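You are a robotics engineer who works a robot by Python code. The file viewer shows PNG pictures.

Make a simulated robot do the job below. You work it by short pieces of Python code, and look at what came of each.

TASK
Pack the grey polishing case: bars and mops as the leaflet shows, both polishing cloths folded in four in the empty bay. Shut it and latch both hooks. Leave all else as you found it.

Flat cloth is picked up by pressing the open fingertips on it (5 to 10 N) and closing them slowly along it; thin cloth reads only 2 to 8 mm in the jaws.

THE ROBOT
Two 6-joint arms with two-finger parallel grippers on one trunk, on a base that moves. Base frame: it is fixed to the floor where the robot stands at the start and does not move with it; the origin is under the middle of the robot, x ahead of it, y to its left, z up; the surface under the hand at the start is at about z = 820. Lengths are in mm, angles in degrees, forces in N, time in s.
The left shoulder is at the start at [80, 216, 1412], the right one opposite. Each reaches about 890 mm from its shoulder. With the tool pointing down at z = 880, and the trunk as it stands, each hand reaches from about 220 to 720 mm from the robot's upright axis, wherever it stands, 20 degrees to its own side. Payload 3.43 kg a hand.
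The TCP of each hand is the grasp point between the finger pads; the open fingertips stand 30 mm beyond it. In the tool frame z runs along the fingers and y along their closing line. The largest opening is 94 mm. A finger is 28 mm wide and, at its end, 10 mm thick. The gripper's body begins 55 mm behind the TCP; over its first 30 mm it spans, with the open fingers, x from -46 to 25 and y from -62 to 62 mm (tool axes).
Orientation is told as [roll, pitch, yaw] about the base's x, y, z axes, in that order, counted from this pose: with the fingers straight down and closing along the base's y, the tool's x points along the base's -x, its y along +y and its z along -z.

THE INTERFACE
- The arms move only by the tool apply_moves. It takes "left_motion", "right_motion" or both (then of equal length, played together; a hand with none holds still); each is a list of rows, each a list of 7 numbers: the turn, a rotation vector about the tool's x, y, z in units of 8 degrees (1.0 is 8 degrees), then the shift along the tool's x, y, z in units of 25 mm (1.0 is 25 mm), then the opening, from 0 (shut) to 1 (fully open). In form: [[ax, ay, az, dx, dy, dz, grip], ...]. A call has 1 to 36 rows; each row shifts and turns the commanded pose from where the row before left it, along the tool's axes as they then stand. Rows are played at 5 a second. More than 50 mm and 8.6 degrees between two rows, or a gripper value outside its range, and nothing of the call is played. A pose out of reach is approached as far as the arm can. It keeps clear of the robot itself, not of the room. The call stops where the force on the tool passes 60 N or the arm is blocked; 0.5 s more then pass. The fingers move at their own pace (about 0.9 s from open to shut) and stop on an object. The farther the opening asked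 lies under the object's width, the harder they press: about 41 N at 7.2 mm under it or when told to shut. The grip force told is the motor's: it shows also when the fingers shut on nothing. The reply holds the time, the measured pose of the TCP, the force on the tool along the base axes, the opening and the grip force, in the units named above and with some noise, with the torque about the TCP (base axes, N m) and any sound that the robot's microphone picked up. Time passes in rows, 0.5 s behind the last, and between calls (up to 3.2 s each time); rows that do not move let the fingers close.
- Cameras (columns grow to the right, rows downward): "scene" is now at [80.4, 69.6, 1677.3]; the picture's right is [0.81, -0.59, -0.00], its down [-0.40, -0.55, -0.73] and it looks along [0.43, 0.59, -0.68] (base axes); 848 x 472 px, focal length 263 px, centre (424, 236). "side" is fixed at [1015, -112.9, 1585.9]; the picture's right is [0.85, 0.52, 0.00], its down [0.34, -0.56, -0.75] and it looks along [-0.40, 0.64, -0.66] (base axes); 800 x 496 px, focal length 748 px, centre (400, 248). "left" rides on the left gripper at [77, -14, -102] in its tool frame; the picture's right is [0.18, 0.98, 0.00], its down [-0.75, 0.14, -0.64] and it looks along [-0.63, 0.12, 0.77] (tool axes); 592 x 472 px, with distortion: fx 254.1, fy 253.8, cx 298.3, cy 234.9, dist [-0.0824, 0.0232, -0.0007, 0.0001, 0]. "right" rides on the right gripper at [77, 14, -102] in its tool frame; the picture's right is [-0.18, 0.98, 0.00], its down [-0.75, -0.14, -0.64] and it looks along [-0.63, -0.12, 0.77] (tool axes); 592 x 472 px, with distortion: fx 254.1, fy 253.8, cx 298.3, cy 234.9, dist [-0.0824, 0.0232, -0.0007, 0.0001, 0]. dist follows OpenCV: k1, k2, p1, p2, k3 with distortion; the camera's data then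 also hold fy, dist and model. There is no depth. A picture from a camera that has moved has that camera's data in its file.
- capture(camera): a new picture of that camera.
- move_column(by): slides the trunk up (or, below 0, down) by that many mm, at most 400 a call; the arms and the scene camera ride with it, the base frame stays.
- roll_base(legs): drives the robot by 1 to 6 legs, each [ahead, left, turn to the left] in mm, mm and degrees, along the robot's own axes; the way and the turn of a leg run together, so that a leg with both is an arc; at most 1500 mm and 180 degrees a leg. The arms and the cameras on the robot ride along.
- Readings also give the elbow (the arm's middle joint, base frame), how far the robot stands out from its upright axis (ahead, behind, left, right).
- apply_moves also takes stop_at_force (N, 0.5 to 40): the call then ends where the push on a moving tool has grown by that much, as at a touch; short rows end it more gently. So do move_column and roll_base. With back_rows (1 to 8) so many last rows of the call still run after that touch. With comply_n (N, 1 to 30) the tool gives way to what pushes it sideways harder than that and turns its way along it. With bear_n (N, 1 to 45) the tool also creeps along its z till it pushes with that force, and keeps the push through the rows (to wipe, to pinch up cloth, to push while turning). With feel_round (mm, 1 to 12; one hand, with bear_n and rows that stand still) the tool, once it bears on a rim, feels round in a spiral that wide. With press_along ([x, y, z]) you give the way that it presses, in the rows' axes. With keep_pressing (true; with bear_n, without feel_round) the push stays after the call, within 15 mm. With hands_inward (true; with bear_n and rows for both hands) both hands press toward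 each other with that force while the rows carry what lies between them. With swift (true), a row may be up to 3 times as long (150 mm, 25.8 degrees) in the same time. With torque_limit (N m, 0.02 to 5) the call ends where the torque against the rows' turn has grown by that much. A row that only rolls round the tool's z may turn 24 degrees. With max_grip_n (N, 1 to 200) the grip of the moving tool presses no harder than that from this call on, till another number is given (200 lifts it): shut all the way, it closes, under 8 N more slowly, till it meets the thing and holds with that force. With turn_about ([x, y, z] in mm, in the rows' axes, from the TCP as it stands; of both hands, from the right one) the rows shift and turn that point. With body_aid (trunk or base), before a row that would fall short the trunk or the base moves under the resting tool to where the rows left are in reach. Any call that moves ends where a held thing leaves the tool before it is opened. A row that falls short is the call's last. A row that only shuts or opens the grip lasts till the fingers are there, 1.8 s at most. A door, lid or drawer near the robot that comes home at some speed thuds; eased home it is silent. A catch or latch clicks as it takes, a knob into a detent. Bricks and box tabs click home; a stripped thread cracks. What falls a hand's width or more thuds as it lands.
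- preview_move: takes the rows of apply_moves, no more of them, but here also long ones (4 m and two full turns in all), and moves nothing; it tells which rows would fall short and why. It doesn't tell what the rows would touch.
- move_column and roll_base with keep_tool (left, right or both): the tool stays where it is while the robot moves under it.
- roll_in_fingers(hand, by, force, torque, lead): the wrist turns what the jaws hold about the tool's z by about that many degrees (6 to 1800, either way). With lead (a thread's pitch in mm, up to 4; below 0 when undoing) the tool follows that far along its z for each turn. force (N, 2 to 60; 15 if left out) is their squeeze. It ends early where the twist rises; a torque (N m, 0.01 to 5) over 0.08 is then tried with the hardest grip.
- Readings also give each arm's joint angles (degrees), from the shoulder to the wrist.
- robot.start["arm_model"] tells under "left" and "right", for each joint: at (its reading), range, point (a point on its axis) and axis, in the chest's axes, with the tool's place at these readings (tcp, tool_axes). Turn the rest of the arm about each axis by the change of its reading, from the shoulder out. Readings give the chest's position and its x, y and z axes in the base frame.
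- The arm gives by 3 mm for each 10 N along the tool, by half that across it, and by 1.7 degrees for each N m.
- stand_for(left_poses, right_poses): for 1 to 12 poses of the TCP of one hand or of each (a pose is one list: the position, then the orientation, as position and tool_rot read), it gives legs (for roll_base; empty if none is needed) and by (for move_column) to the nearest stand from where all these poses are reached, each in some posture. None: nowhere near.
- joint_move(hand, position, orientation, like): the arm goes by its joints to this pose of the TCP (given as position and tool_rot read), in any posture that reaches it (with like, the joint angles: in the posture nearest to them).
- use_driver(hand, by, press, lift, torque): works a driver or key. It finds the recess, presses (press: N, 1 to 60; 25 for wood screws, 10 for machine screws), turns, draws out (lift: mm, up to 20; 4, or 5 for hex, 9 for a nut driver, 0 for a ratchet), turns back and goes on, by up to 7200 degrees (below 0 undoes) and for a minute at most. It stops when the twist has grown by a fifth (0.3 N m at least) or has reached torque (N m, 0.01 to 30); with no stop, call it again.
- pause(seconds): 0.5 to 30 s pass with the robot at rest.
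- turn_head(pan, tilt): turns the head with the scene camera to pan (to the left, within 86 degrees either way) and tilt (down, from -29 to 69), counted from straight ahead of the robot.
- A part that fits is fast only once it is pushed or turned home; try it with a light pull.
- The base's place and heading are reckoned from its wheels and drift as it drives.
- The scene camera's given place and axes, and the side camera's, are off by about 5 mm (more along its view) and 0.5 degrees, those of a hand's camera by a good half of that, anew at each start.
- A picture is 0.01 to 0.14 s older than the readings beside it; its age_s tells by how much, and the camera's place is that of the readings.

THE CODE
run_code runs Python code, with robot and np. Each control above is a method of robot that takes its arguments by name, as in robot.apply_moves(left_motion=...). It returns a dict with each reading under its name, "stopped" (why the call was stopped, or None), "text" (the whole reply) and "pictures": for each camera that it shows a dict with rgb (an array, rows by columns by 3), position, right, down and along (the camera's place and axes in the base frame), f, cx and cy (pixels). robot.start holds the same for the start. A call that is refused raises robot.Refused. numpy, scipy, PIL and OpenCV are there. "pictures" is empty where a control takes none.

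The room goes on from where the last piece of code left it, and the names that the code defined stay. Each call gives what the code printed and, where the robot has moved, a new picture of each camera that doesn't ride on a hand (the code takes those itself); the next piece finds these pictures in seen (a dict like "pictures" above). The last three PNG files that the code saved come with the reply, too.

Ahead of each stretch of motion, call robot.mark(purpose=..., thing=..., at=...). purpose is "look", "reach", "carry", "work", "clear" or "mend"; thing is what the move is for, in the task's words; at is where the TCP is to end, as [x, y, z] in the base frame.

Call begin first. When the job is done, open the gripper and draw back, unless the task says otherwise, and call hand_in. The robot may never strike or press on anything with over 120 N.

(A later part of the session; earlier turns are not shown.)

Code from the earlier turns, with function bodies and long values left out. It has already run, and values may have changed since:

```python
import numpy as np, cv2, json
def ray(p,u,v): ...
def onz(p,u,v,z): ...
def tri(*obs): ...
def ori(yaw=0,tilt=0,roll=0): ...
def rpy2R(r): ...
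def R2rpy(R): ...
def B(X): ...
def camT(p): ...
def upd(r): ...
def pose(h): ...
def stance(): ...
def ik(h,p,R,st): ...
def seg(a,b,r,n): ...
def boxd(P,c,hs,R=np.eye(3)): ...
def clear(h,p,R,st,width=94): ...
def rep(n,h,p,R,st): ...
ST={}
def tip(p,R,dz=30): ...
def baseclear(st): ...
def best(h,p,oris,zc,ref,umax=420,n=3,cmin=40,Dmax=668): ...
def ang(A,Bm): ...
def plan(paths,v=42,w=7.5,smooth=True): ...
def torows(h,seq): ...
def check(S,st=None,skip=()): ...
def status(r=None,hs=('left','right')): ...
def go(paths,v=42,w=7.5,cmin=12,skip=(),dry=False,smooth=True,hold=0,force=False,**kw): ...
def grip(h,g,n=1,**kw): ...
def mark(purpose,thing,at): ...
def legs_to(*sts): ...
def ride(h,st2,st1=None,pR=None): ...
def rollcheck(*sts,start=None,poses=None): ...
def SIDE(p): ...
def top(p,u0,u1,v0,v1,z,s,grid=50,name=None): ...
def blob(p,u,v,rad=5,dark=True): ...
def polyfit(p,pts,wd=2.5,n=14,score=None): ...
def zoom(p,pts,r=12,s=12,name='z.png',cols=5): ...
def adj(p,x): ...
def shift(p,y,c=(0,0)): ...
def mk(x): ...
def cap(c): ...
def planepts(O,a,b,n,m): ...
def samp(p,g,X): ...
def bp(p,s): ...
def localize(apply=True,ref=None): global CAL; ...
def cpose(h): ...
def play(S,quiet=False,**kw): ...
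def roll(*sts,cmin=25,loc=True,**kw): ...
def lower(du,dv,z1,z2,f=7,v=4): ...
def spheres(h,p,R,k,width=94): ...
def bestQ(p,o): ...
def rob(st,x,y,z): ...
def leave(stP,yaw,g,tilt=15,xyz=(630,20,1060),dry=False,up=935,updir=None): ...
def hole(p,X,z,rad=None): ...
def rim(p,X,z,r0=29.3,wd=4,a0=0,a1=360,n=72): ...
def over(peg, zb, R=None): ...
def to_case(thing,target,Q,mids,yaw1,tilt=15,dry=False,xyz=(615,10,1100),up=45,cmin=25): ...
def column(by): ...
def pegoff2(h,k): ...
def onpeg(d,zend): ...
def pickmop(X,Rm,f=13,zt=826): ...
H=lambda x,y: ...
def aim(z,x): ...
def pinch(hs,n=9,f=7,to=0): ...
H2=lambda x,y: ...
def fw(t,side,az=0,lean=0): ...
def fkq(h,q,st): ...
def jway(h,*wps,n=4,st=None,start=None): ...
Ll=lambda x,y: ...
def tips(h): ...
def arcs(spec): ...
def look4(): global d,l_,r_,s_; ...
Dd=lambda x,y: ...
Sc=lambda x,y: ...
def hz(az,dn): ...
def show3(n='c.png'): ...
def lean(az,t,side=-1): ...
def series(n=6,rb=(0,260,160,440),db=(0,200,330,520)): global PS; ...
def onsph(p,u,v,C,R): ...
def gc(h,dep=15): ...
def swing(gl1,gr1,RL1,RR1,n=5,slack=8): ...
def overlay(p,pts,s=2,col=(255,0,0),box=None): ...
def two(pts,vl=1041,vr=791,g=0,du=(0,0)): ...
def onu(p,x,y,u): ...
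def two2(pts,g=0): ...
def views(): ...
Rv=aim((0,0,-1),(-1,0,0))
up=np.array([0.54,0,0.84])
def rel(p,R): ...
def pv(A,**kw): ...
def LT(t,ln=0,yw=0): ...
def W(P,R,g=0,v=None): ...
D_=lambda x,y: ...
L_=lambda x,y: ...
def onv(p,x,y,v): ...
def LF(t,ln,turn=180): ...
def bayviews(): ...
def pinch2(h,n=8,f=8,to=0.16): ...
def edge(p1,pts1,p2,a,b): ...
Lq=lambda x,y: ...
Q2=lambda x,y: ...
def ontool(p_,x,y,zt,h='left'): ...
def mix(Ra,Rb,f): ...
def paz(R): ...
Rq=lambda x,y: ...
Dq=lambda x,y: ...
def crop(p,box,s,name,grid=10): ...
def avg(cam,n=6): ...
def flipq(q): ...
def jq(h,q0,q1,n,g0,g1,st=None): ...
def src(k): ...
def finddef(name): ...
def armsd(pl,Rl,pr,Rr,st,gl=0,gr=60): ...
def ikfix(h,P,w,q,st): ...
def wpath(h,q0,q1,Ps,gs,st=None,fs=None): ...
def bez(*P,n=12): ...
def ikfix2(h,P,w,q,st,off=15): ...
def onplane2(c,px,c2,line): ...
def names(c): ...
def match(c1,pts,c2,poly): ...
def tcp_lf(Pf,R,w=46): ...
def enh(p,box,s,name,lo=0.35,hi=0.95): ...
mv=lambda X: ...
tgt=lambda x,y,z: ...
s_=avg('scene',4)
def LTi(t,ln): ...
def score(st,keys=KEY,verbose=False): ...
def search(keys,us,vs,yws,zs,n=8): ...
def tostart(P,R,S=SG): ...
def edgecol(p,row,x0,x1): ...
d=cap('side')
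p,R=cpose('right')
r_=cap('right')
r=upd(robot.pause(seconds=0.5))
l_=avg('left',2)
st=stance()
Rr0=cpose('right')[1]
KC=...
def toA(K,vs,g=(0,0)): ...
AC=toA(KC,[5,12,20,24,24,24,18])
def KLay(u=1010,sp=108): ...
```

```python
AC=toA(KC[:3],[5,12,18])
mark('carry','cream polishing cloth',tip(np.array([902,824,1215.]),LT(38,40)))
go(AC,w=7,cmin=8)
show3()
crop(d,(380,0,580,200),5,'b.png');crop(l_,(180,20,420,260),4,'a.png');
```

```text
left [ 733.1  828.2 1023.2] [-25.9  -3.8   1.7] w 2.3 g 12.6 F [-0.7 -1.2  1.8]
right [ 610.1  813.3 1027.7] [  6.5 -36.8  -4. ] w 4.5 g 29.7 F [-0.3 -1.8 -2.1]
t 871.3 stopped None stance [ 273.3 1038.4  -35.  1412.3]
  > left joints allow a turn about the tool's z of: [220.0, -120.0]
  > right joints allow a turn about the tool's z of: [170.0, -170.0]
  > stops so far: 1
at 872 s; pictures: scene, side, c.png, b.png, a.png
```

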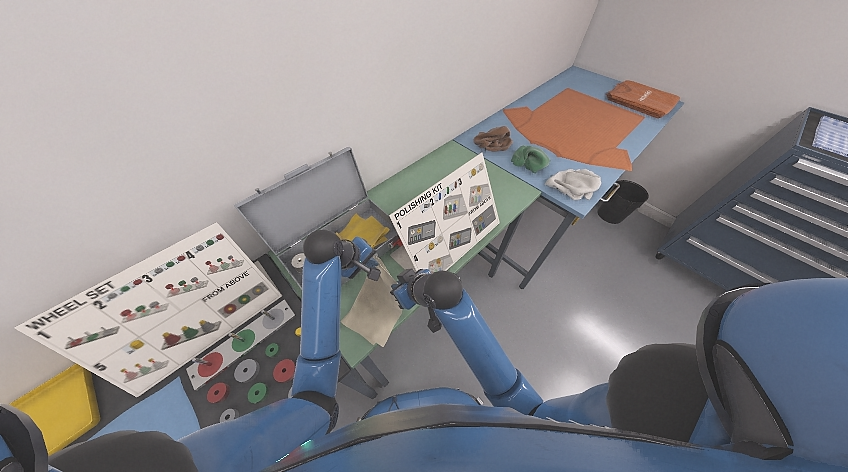

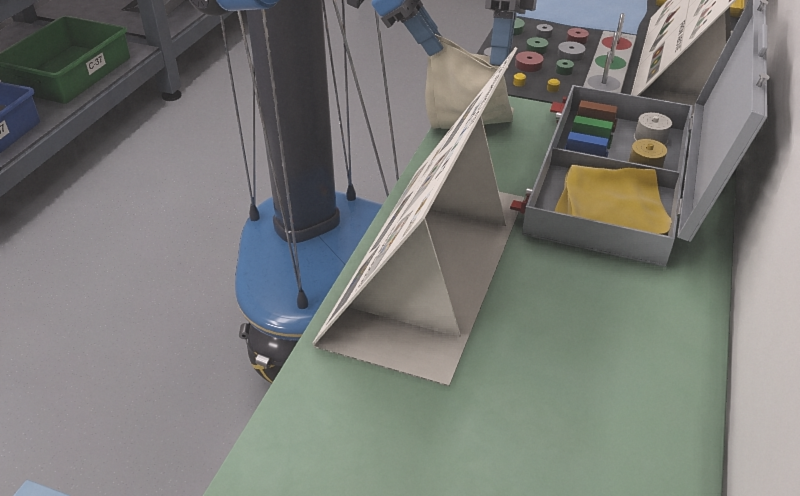

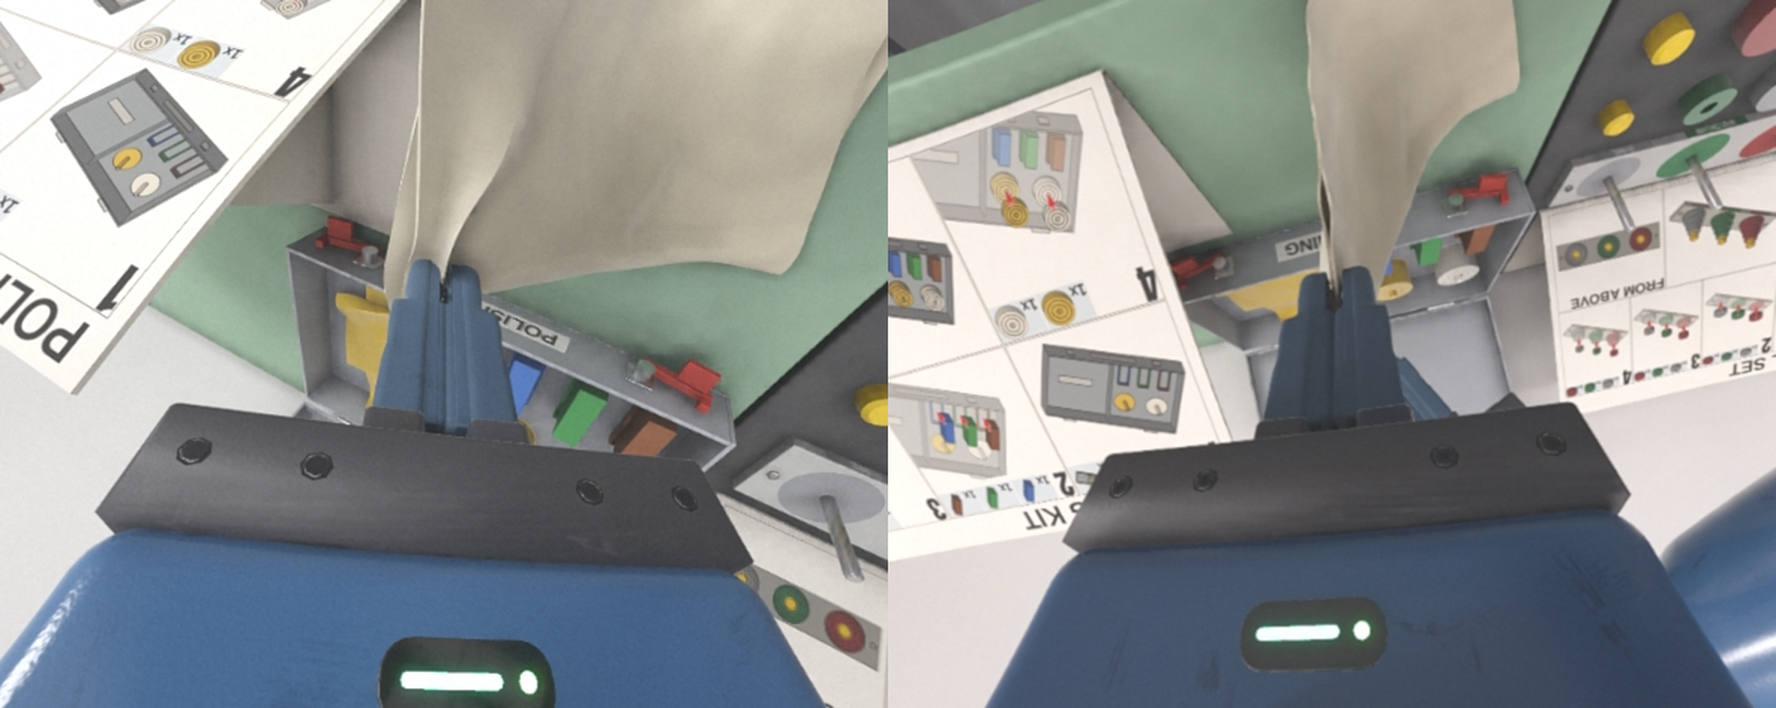

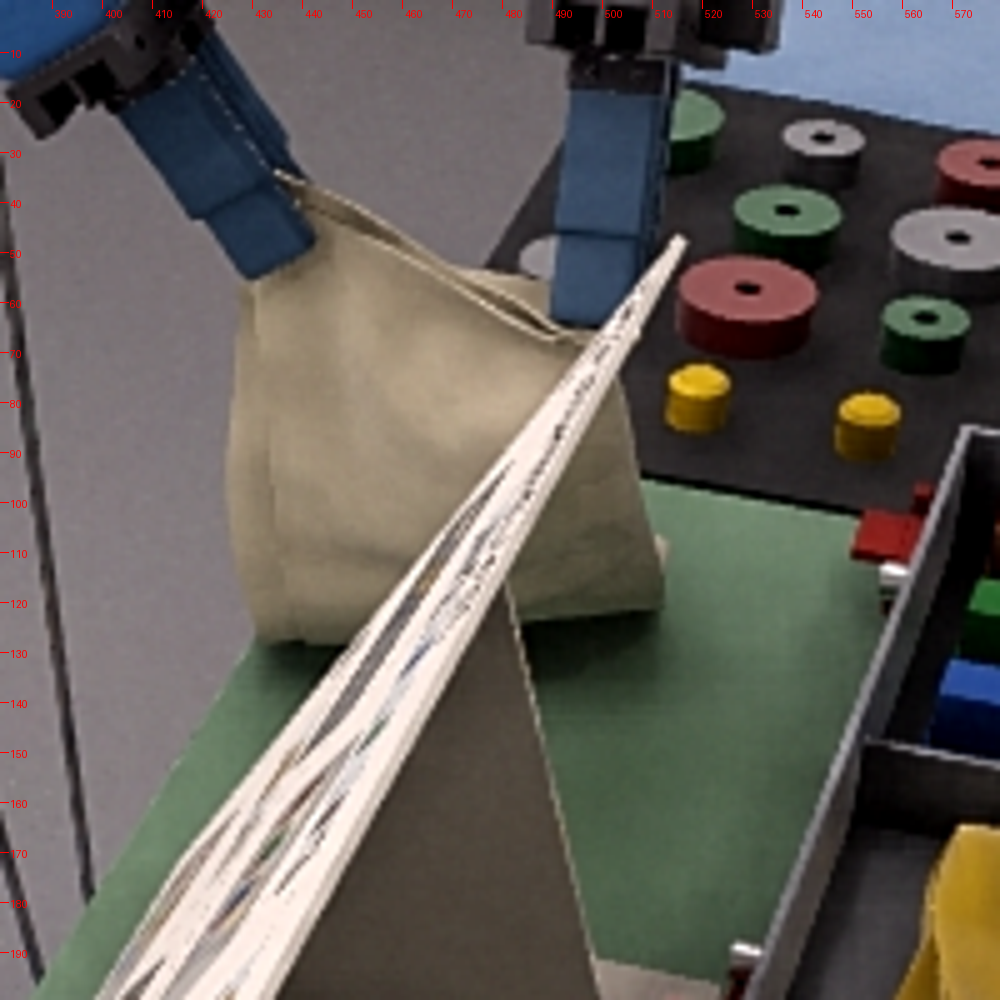

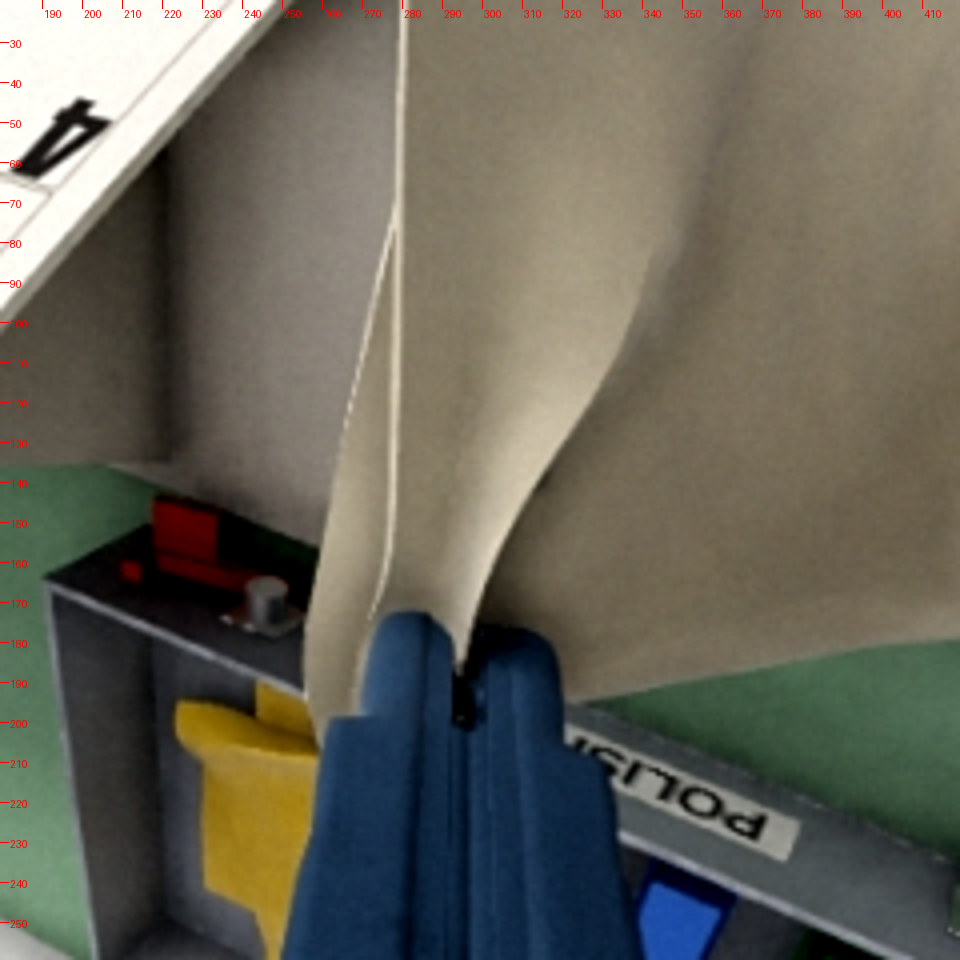

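```python
K2=[((768,815,1100),LT(8,42),(662,815,1103),LT(42,25)),
    ((808,815,1178),LT(10,52),(702,815,1181),LT(44,42)),
    ((898,816,1208),LT(8,52),(792,816,1211),LT(42,42)),
    ((985,818,1222),LT(5,50),(879,818,1225),LT(39,41)),
    ((1010,818,1224),LT(4,49),(904,818,1227),LT(38,41))]
AC=toA(K2,[20,22,22,18,9])
go(AC,dry=True,w=6);t_=pv(AC,w=6);print(t_);assert 'every row' in t_
mark('carry','cream polishing cloth',AC['right'][-1][0]-up*90)
go(AC,w=6)
assert ST['left_gripper_width']>1.5
column(-88)
show3()
crop(d,(500,0,740,270),4,'b.png');
```

```text
check {'left': {'rows': 24, 'clear': (99, 'leaflet', 0), 'D': 560, 'bad': []}, 'right': {'rows': 24, 'clear': (134, 'leaflet', 0), 'D': 560, 'bad': []}, 'arms': 18}
every row is in reach
left [1006.8  840.8 1241.5] [-49.1  -2.9   3.3] w 2.3 g 12.1 F [-0.3 -0.3  4. ]
right [ 886.9  834.2 1244.5] [-47.7 -27.6  27.1] w 4.4 g 28.8 F [ 2.  -2.4 -1.6]
t 877.7 stopped None stance [ 273.7 1038.4  -35.  1412.3]
  > left joints allow a turn about the tool's z of: [210.0, -130.0]
  > right joints allow a turn about the tool's z of: [180.0, -150.0]
  > stops so far: 1
left [1006.9  840.1 1153.8] [-49.1  -2.9   3.3] w 2.3 g 12.1 F [-0.9  0.2  3.8]
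right [ 887.1  834.2 1157.4] [-47.7 -27.6  27.1] w 4.4 g 29.1 F [ 0.4 -2.8 -1.3]
t 879.8 stopped None stance [ 273.5 1038.5  -35.  1325. ]
  > stops so far: 1
at 883 s; pictures: scene, side, c.png, b.png
```

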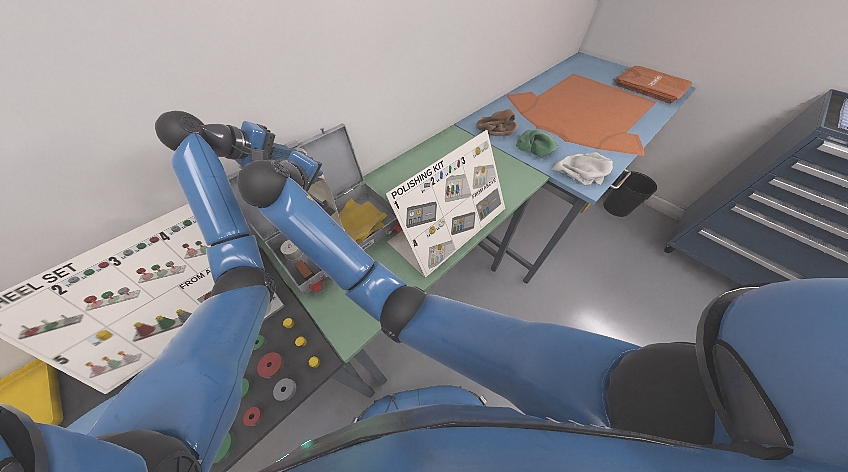

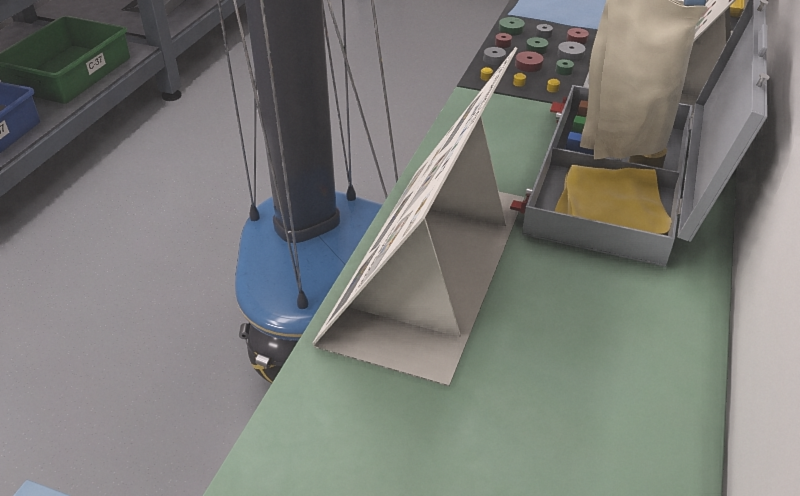

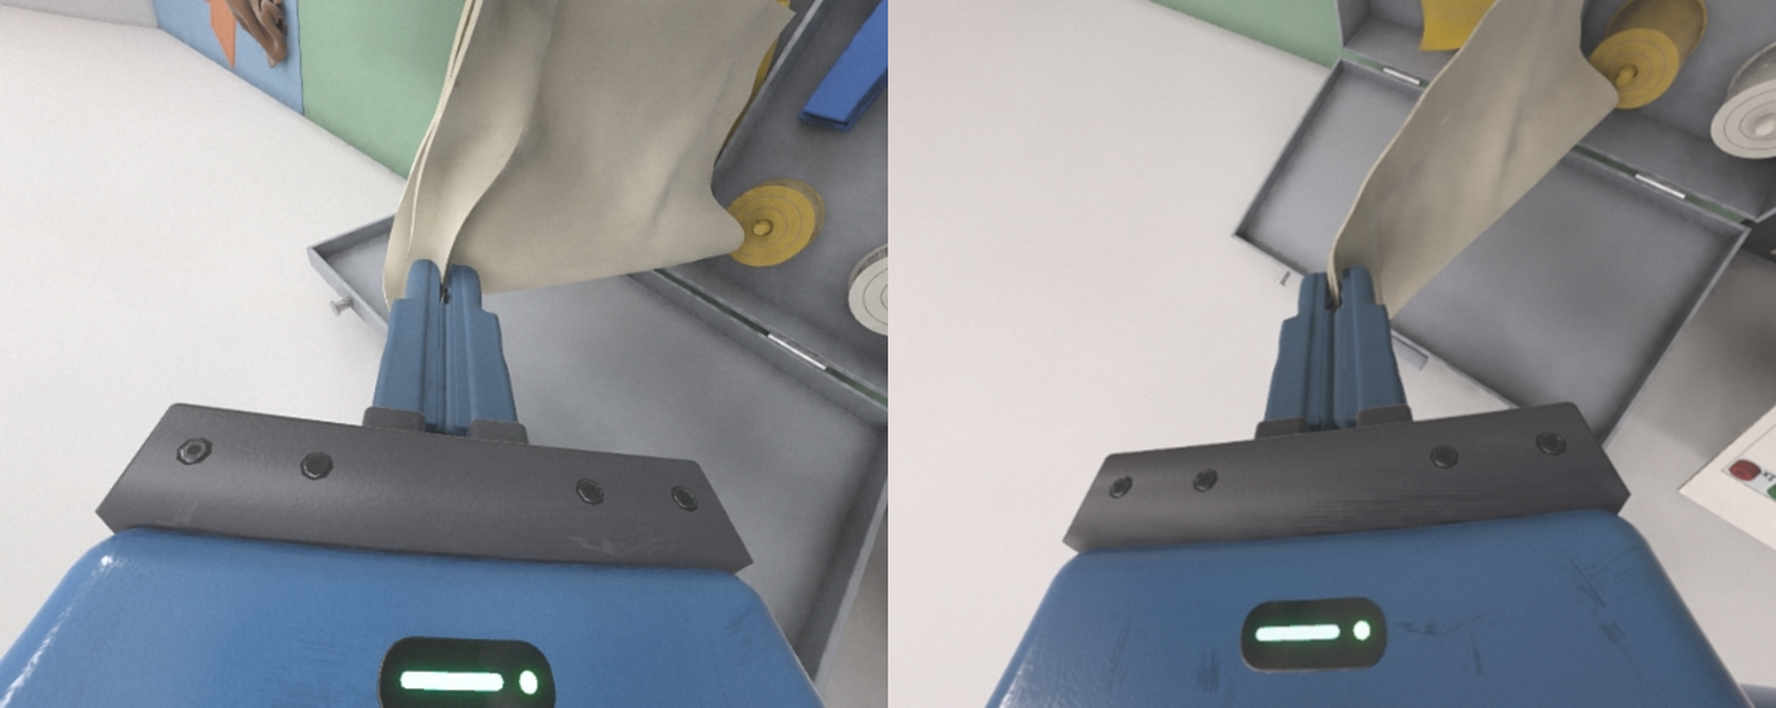

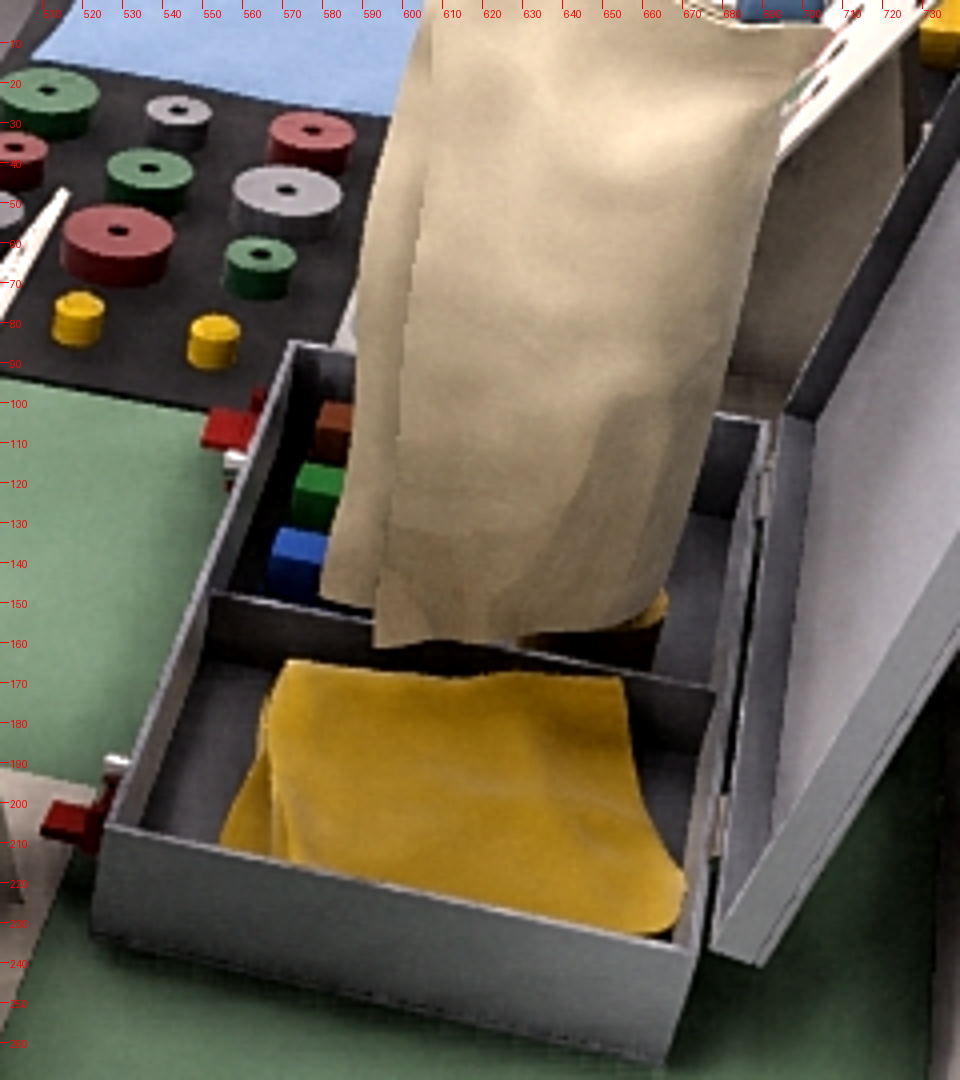

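```python
print('far',tri((l_,496,160),(r_,486.5,64)),tri((l_,496,160),(d,665,146)))
print('mid',tri((l_,474,120),(r_,462,33)),tri((l_,474,120),(d,640,157)))
print('near',tri((l_,530,8),(d,580,149)),tri((l_,519,1),(d,593,161)))
print(tips('left'),tips('right'))
for v in (795,810,825):
    o,dd=ray(d,593,161);print(v,o+dd*(v-o[1])/dd[1])
crop(l_,(420,0,592,200),5,'a.png');crop(s_,(290,160,400,260),10,'c.png')
```

```text
far (array([1006. ,  871.3,  888.8]), [4.6454229510163465, 4.645422951016377]) (array([1020.9,  865.8,  872.5]), [9.347075463478586, 9.347075463478628])
mid (array([977.8, 833.1, 900.1]), [6.5293928959287, 6.529392895928557]) (array([989.3, 820.3, 872.2]), [4.884110999046933, 4.8841109990469])
near (array([891. , 808.9, 873.5]), [4.442530956020623, 4.442530956020588]) (array([902.1, 794.9, 866.1]), [19.500667098352707, 19.500667098352547])
[1009.2  817.5 1134.2] [ 905.5  818.7 1139.5]
795 [921.4 795.  863.8]
810 [920.6 810.  853.8]
825 [919.8 825.  843.9]
at 883 s; pictures: a.png, c.png
```

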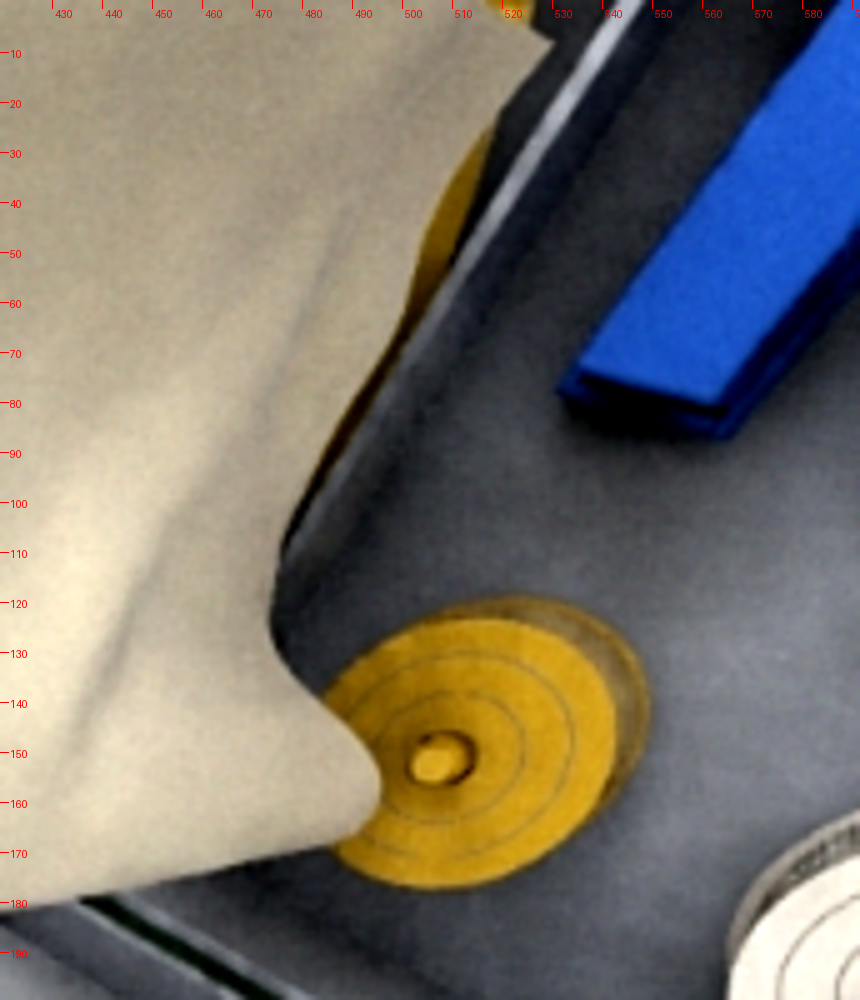

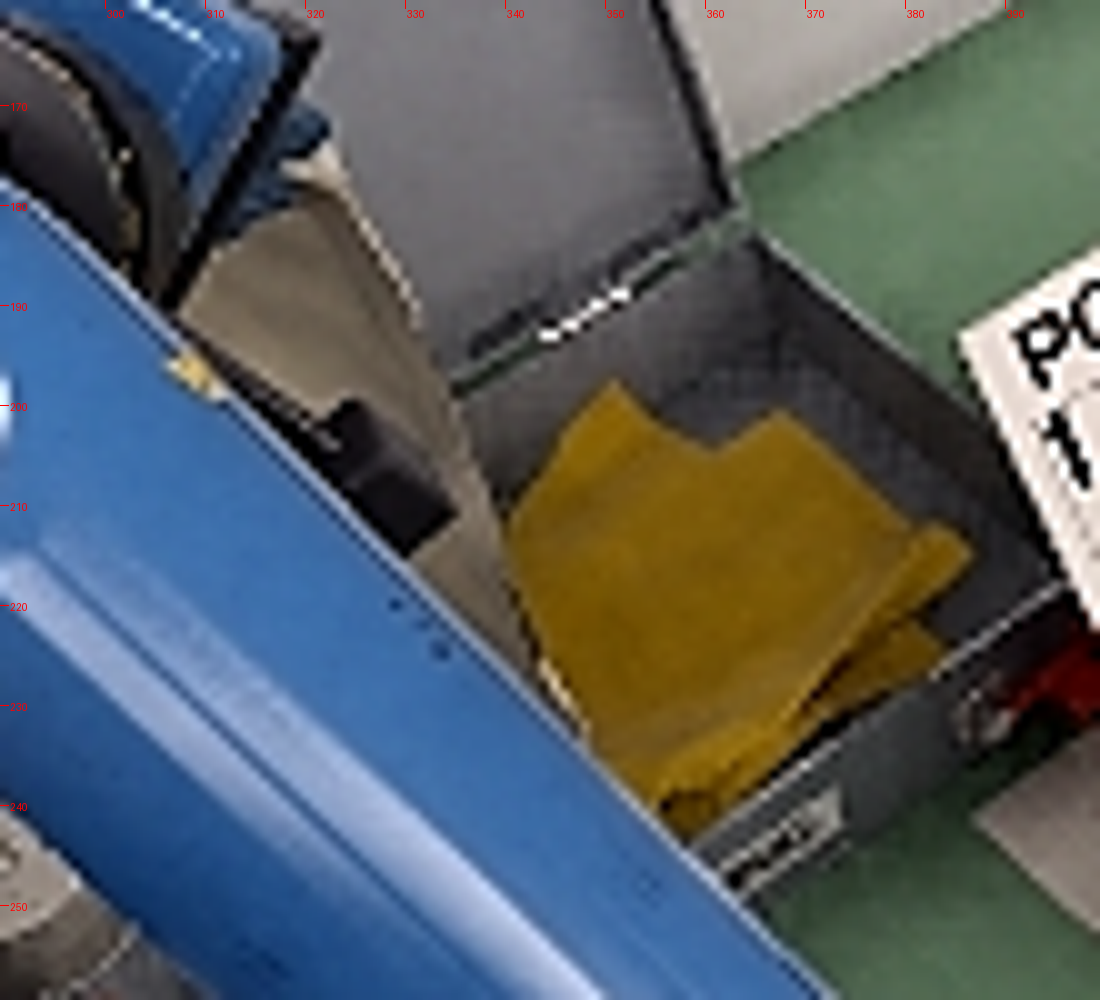

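```python
st=stance()
K3=[((1008,790,1133),LT(4,48),(905,818,1132),LT(38,41)),
    ((1008,772,1122),LT(4,47),(905,812,1119),LT(38,41)),
    ((1008,762,1106),LT(4,46),(905,799,1106),LT(38,42)),
    ((1009,752,1088),LT(4,45),(905,778,1089),LT(38,43)),
    ((1010,734,1060),LT(4,43),(905,747,1062),LT(38,45)),
    ((1010,714,1030),LT(4,41),(905,719,1033),LT(37,46))]
print(score(st,K3,verbose=True))
AC=toA(K3,[9,8,8,10,11,11])
go(AC,dry=True,w=5);t_=pv(AC,w=5);print(t_);assert 'every row' in t_
mark('work','cream polishing cloth, second fold in the bay',AC['right'][-1][0])
go(AC,w=5)
show3()
crop(d,(500,0,740,270),4,'b.png');
```

```text
14 [  14.   49.    0.   80.   42. -100.   42.] 569 {} [-48.  46.   0.  82. -40. -90. -16.] 562 {}
10 [ 12.  50.   0.  78.  41. -98.  41.] 577 {} [-47.  45.   0.  82. -39. -88. -16.] 562 {}
12 [ 11.  49.   0.  76.  39. -96.  41.] 583 {} [-46.  44.   0.  82. -40. -86. -16.] 562 {}
14 [ 10.  49.   0.  73.  37. -94.  39.] 591 {} [-44.  42.   0.  82. -39. -84. -17.] 562 {}
19 [  8.  49.   0.  68.  35. -90.  38.] 606 {'lid': 56} [-41.  39.   0.  81. -39. -79. -17.] 565 {}
19 [  5.  50.   0.  62.  32. -86.  36.] 622 {'lid': 52} [-39.  37.   0.  79. -40. -75. -16.] 573 {'leaflet': 44}
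15.496237065547803
check {'left': {'rows': 21, 'clear': (52, 'lid', 20), 'D': 622, 'bad': []}, 'right': {'rows': 21, 'clear': (44, 'leaflet', 20), 'D': 573, 'bad': []}, 'arms': 11}
every row is in reach
left [1007.3  734.1 1051.9] [-41.1  -3.    2.3] w 2.3 g 12.7 F [-1.1 -0.6  3.4]
right [ 887.3  735.3 1048.8] [-52.5 -24.6  28.6] w 4.4 g 28.6 F [ 0.2 -2.3 -3.7]
t 888.3 stopped None stance [ 273.5 1038.3  -35.  1325. ]
  > left joints allow a turn about the tool's z of: [200.0, -130.0]
  > right joints allow a turn about the tool's z of: [180.0, -150.0]
  > stops so far: 1
at 891 s; pictures: scene, side, c.png, b.png
```

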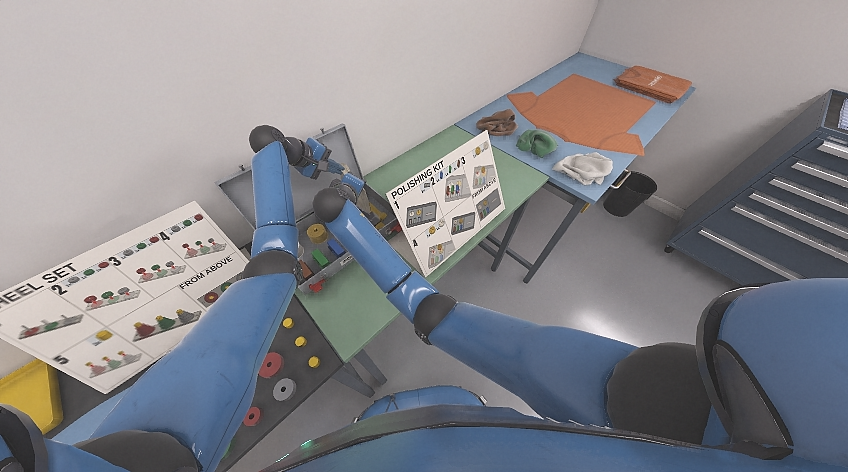

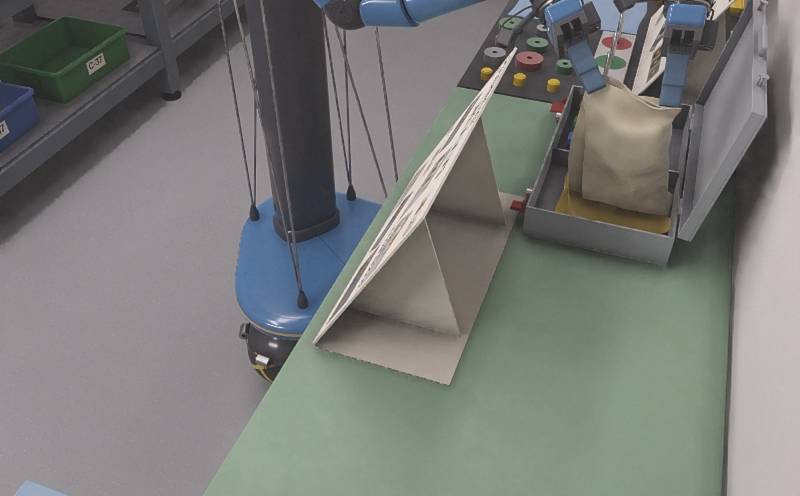

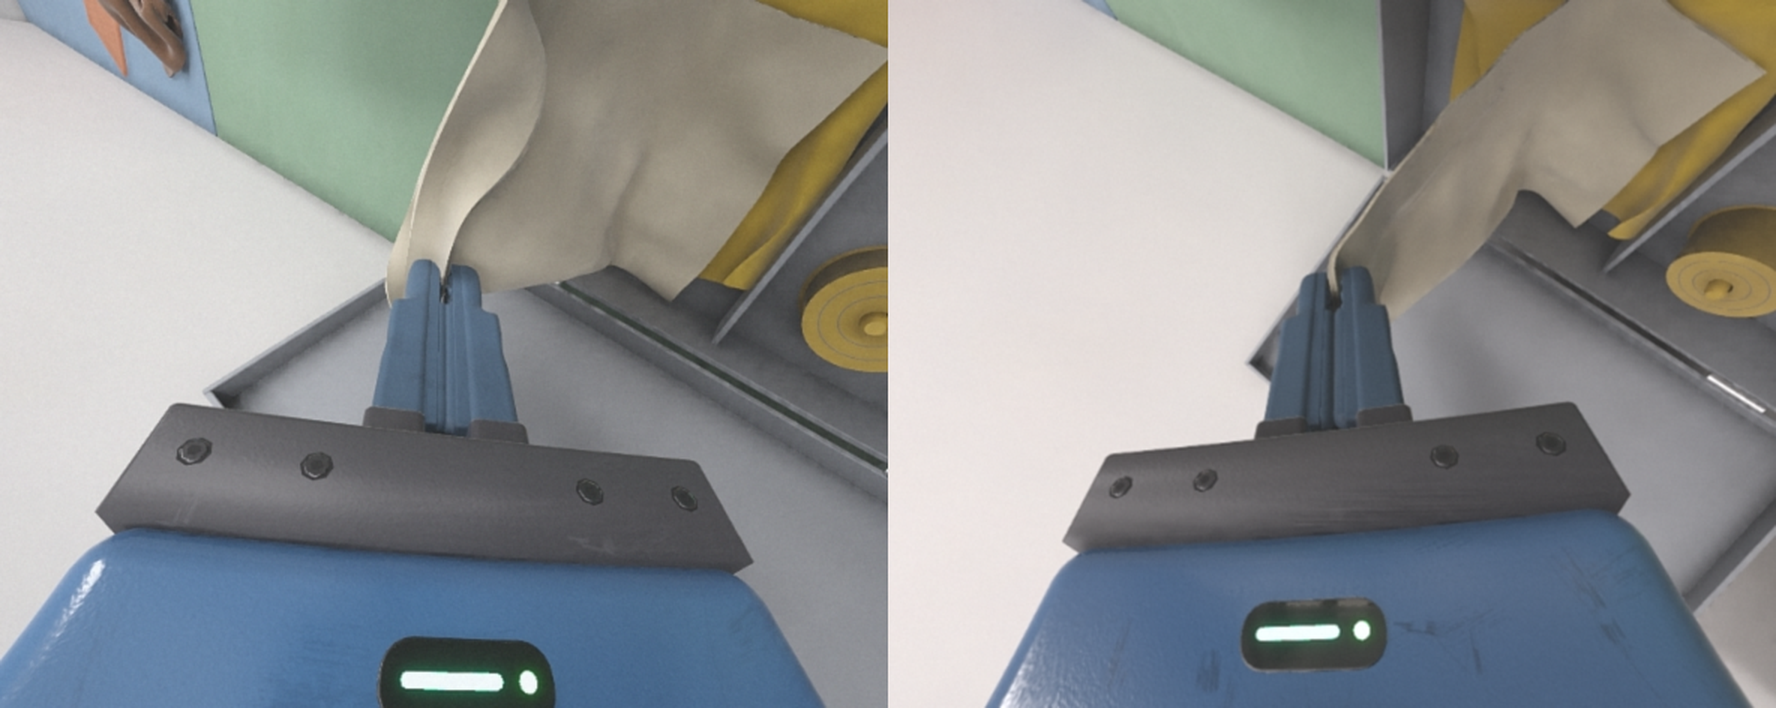

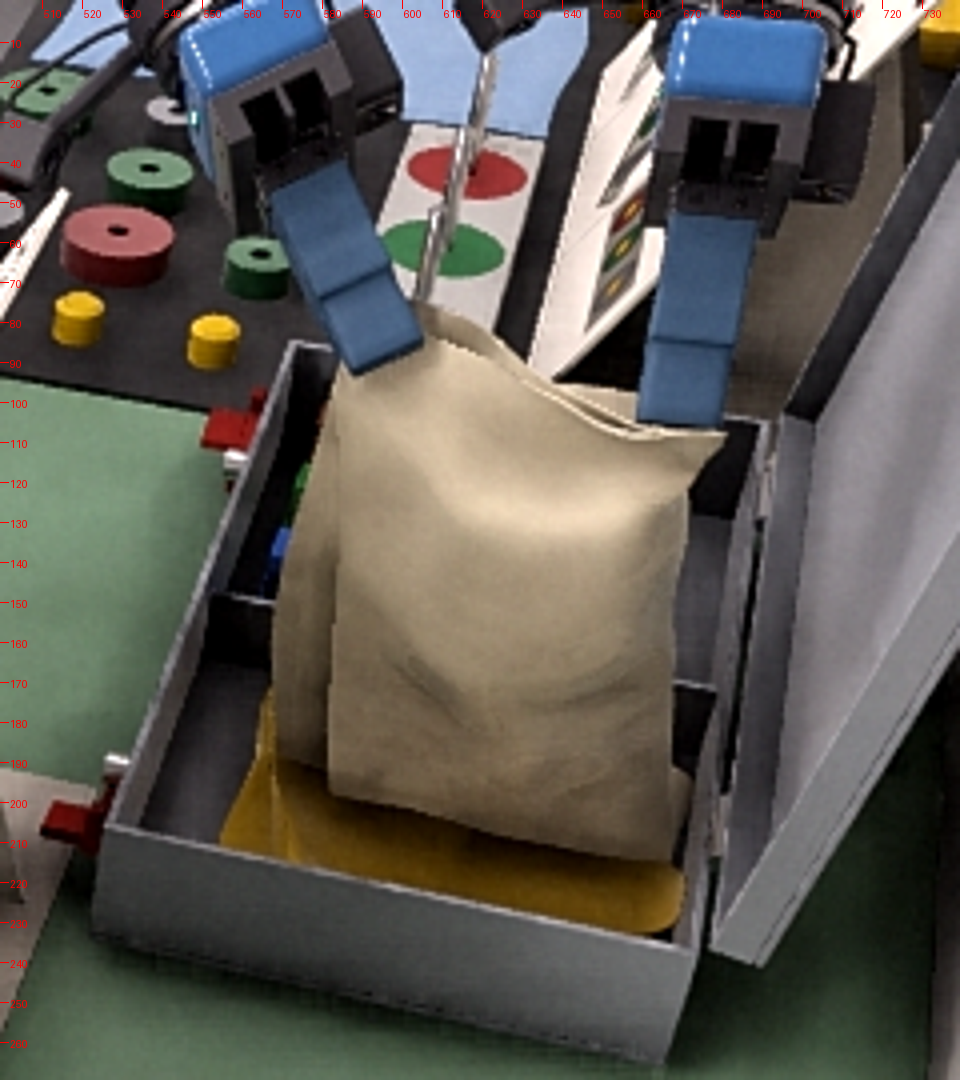

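```python
F_=tri((l_,447,201),(r_,460,152));print('far',F_)
print('kink',tri((l_,511,122),(r_,513,96)))
for z in (836,842,848): print(z,'near',onz(r_,583,47,z),'near edge',onz(r_,520,0,z),onz(l_,510,0,z),onz(l_,590,30,z),'end',onz(l_,590,42,z),onz(l_,560,70,z),'far',onz(l_,447,201,z))
print('bend',[onz(d,*p_,848).round() for p_ in [(568,189),(582,198),(620,207),(667,214)]])
crop(l_,(380,0,592,230),5,'a.png');crop(r_,(380,0,592,200),5,'c.png')
```

```text
far (array([1051.3,  783.1,  846. ]), [2.343929192461087, 2.3439291924610024])
kink (array([962.8, 787.9, 841.7]), [0.6378540522939551, 0.6378540522940711])
836 near [918.4 800.9 836. ] near edge [906.6 750.2 836. ] [890.1 735.2 836. ] [898.9 792.5 836. ] end [904.4 797.4 836. ] [921.6 793.6 836. ] far [1056.1  780.5  836. ]
842 near [914.4 800.1 842. ] near edge [902.9 750.7 842. ] [890.8 736.3 842. ] [899.4 792.4 842. ] end [904.8 797.2 842. ] [921.7 793.5 842. ] far [1053.4  780.6  842. ]
848 near [910.3 799.3 848. ] near edge [899.2 751.2 848. ] [891.5 737.3 848. ] [900.  792.3 848. ] end [905.2 797.  848. ] [921.7 793.3 848. ] far [1050.8  780.8  848. ]
bend [array([895., 724., 848.]), array([921., 708., 848.]), array([982., 705., 848.]), array([1054.,  714.,  848.])]
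at 891 s; pictures: a.png, c.png
```

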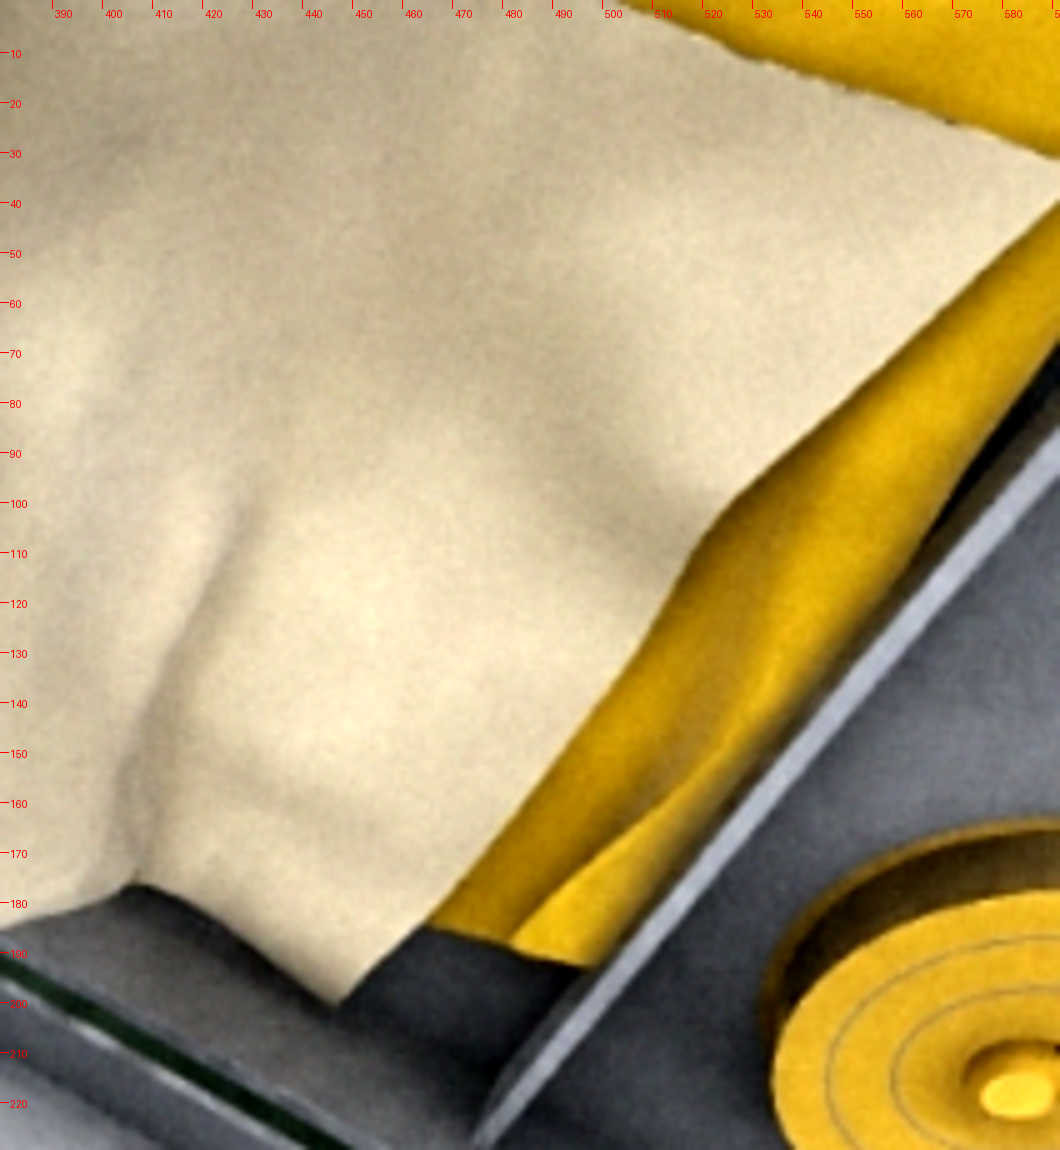

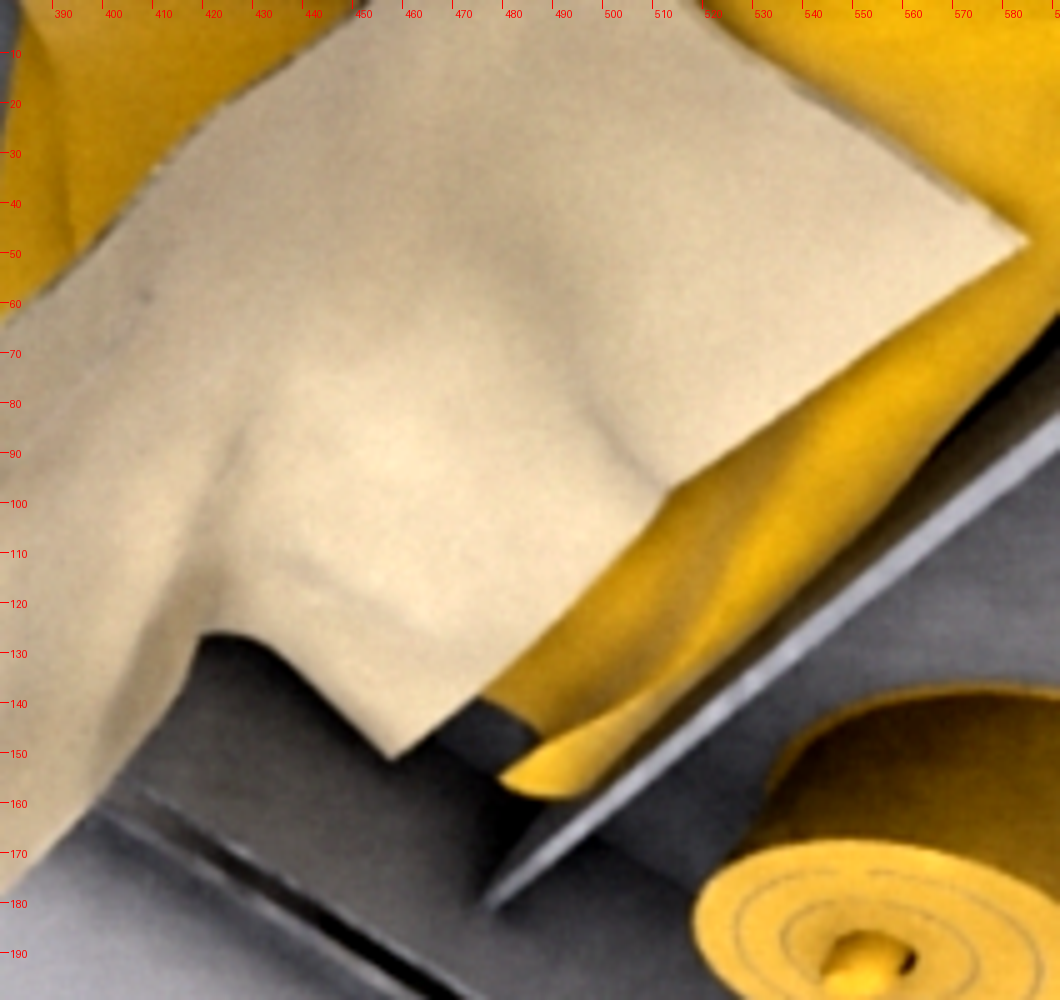

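```python
K4=[((1010,700,998),LT(4,41),(903,708,1001),LT(37,47)),
    ((1010,695,963),LT(4,42),(901,706,966),LT(37,48)),
    ((1011,699,932),LT(5,42),(902,711,936),LT(38,47)),
    ((1015,713,903),LT(6,41),(905,726,907),LT(38,44)),
    ((1018,728,884),LT(7,40),(908,741,888),LT(39,42))]
print(score(st,K4,verbose=True))
AC=toA(K4,[10,10,10,10,8])
go(AC,dry=True,w=5);t_=pv(AC,w=5);print(t_);assert 'every row' in t_
go(AC,w=5)
show3()
crop(d,(500,30,740,280),4,'b.png');
```

```text
20 [  4.  50.   0.  56.  32. -80.  34.] 636 {'lid': 46} [-38.  35.   0.  76. -41. -70. -14.] 582 {'leaflet': 34}
20 [  4.  49.   0.  51.  34. -75.  31.] 647 {'lid': 40} [-38.  33.   0.  72. -43. -66. -10.] 593 {'leaflet': 37}
19 [  4.  48.   0.  48.  34. -70.  28.] 652 {'lid': 35} [-38.  32.   0.  69. -44. -62.  -7.] 604 {'leaflet': 44}
16 [  5.  47.   0.  45.  34. -67.  26.] 656 {'lid': 28} [-39.  33.   0.  64. -43. -60.  -2.] 617 {}
15 [  6.  45.   0.  45.  33. -66.  24.] 657 {'lid': 23} [-40.  33.   0.  61. -43. -57.   2.] 625 {}
13.21659657045268
check {'left': {'rows': 19, 'clear': (23, 'lid', 18), 'D': 657, 'bad': []}, 'right': {'rows': 19, 'clear': (35, 'leaflet', 5), 'D': 625, 'bad': []}, 'arms': 15}
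every row is in reach
left [1013.3  747.7  906.3] [-40.1  -5.    4.1] w 2.3 g 12.7 F [-1.4  1.1  3.2]
right [889.4 756.1 905.4] [-49.3 -28.   28.5] w 4.7 g 30.2 F [ 1.9 -4.4 -0.9]
t 900.5 stopped None stance [ 273.5 1038.4  -35.  1325. ]
  > left joints allow a turn about the tool's z of: [190.0, -140.0]
  > right joints allow a turn about the tool's z of: [170.0, -170.0]
  > stops so far: 1
at 901 s; pictures: scene, side, c.png, b.png
```

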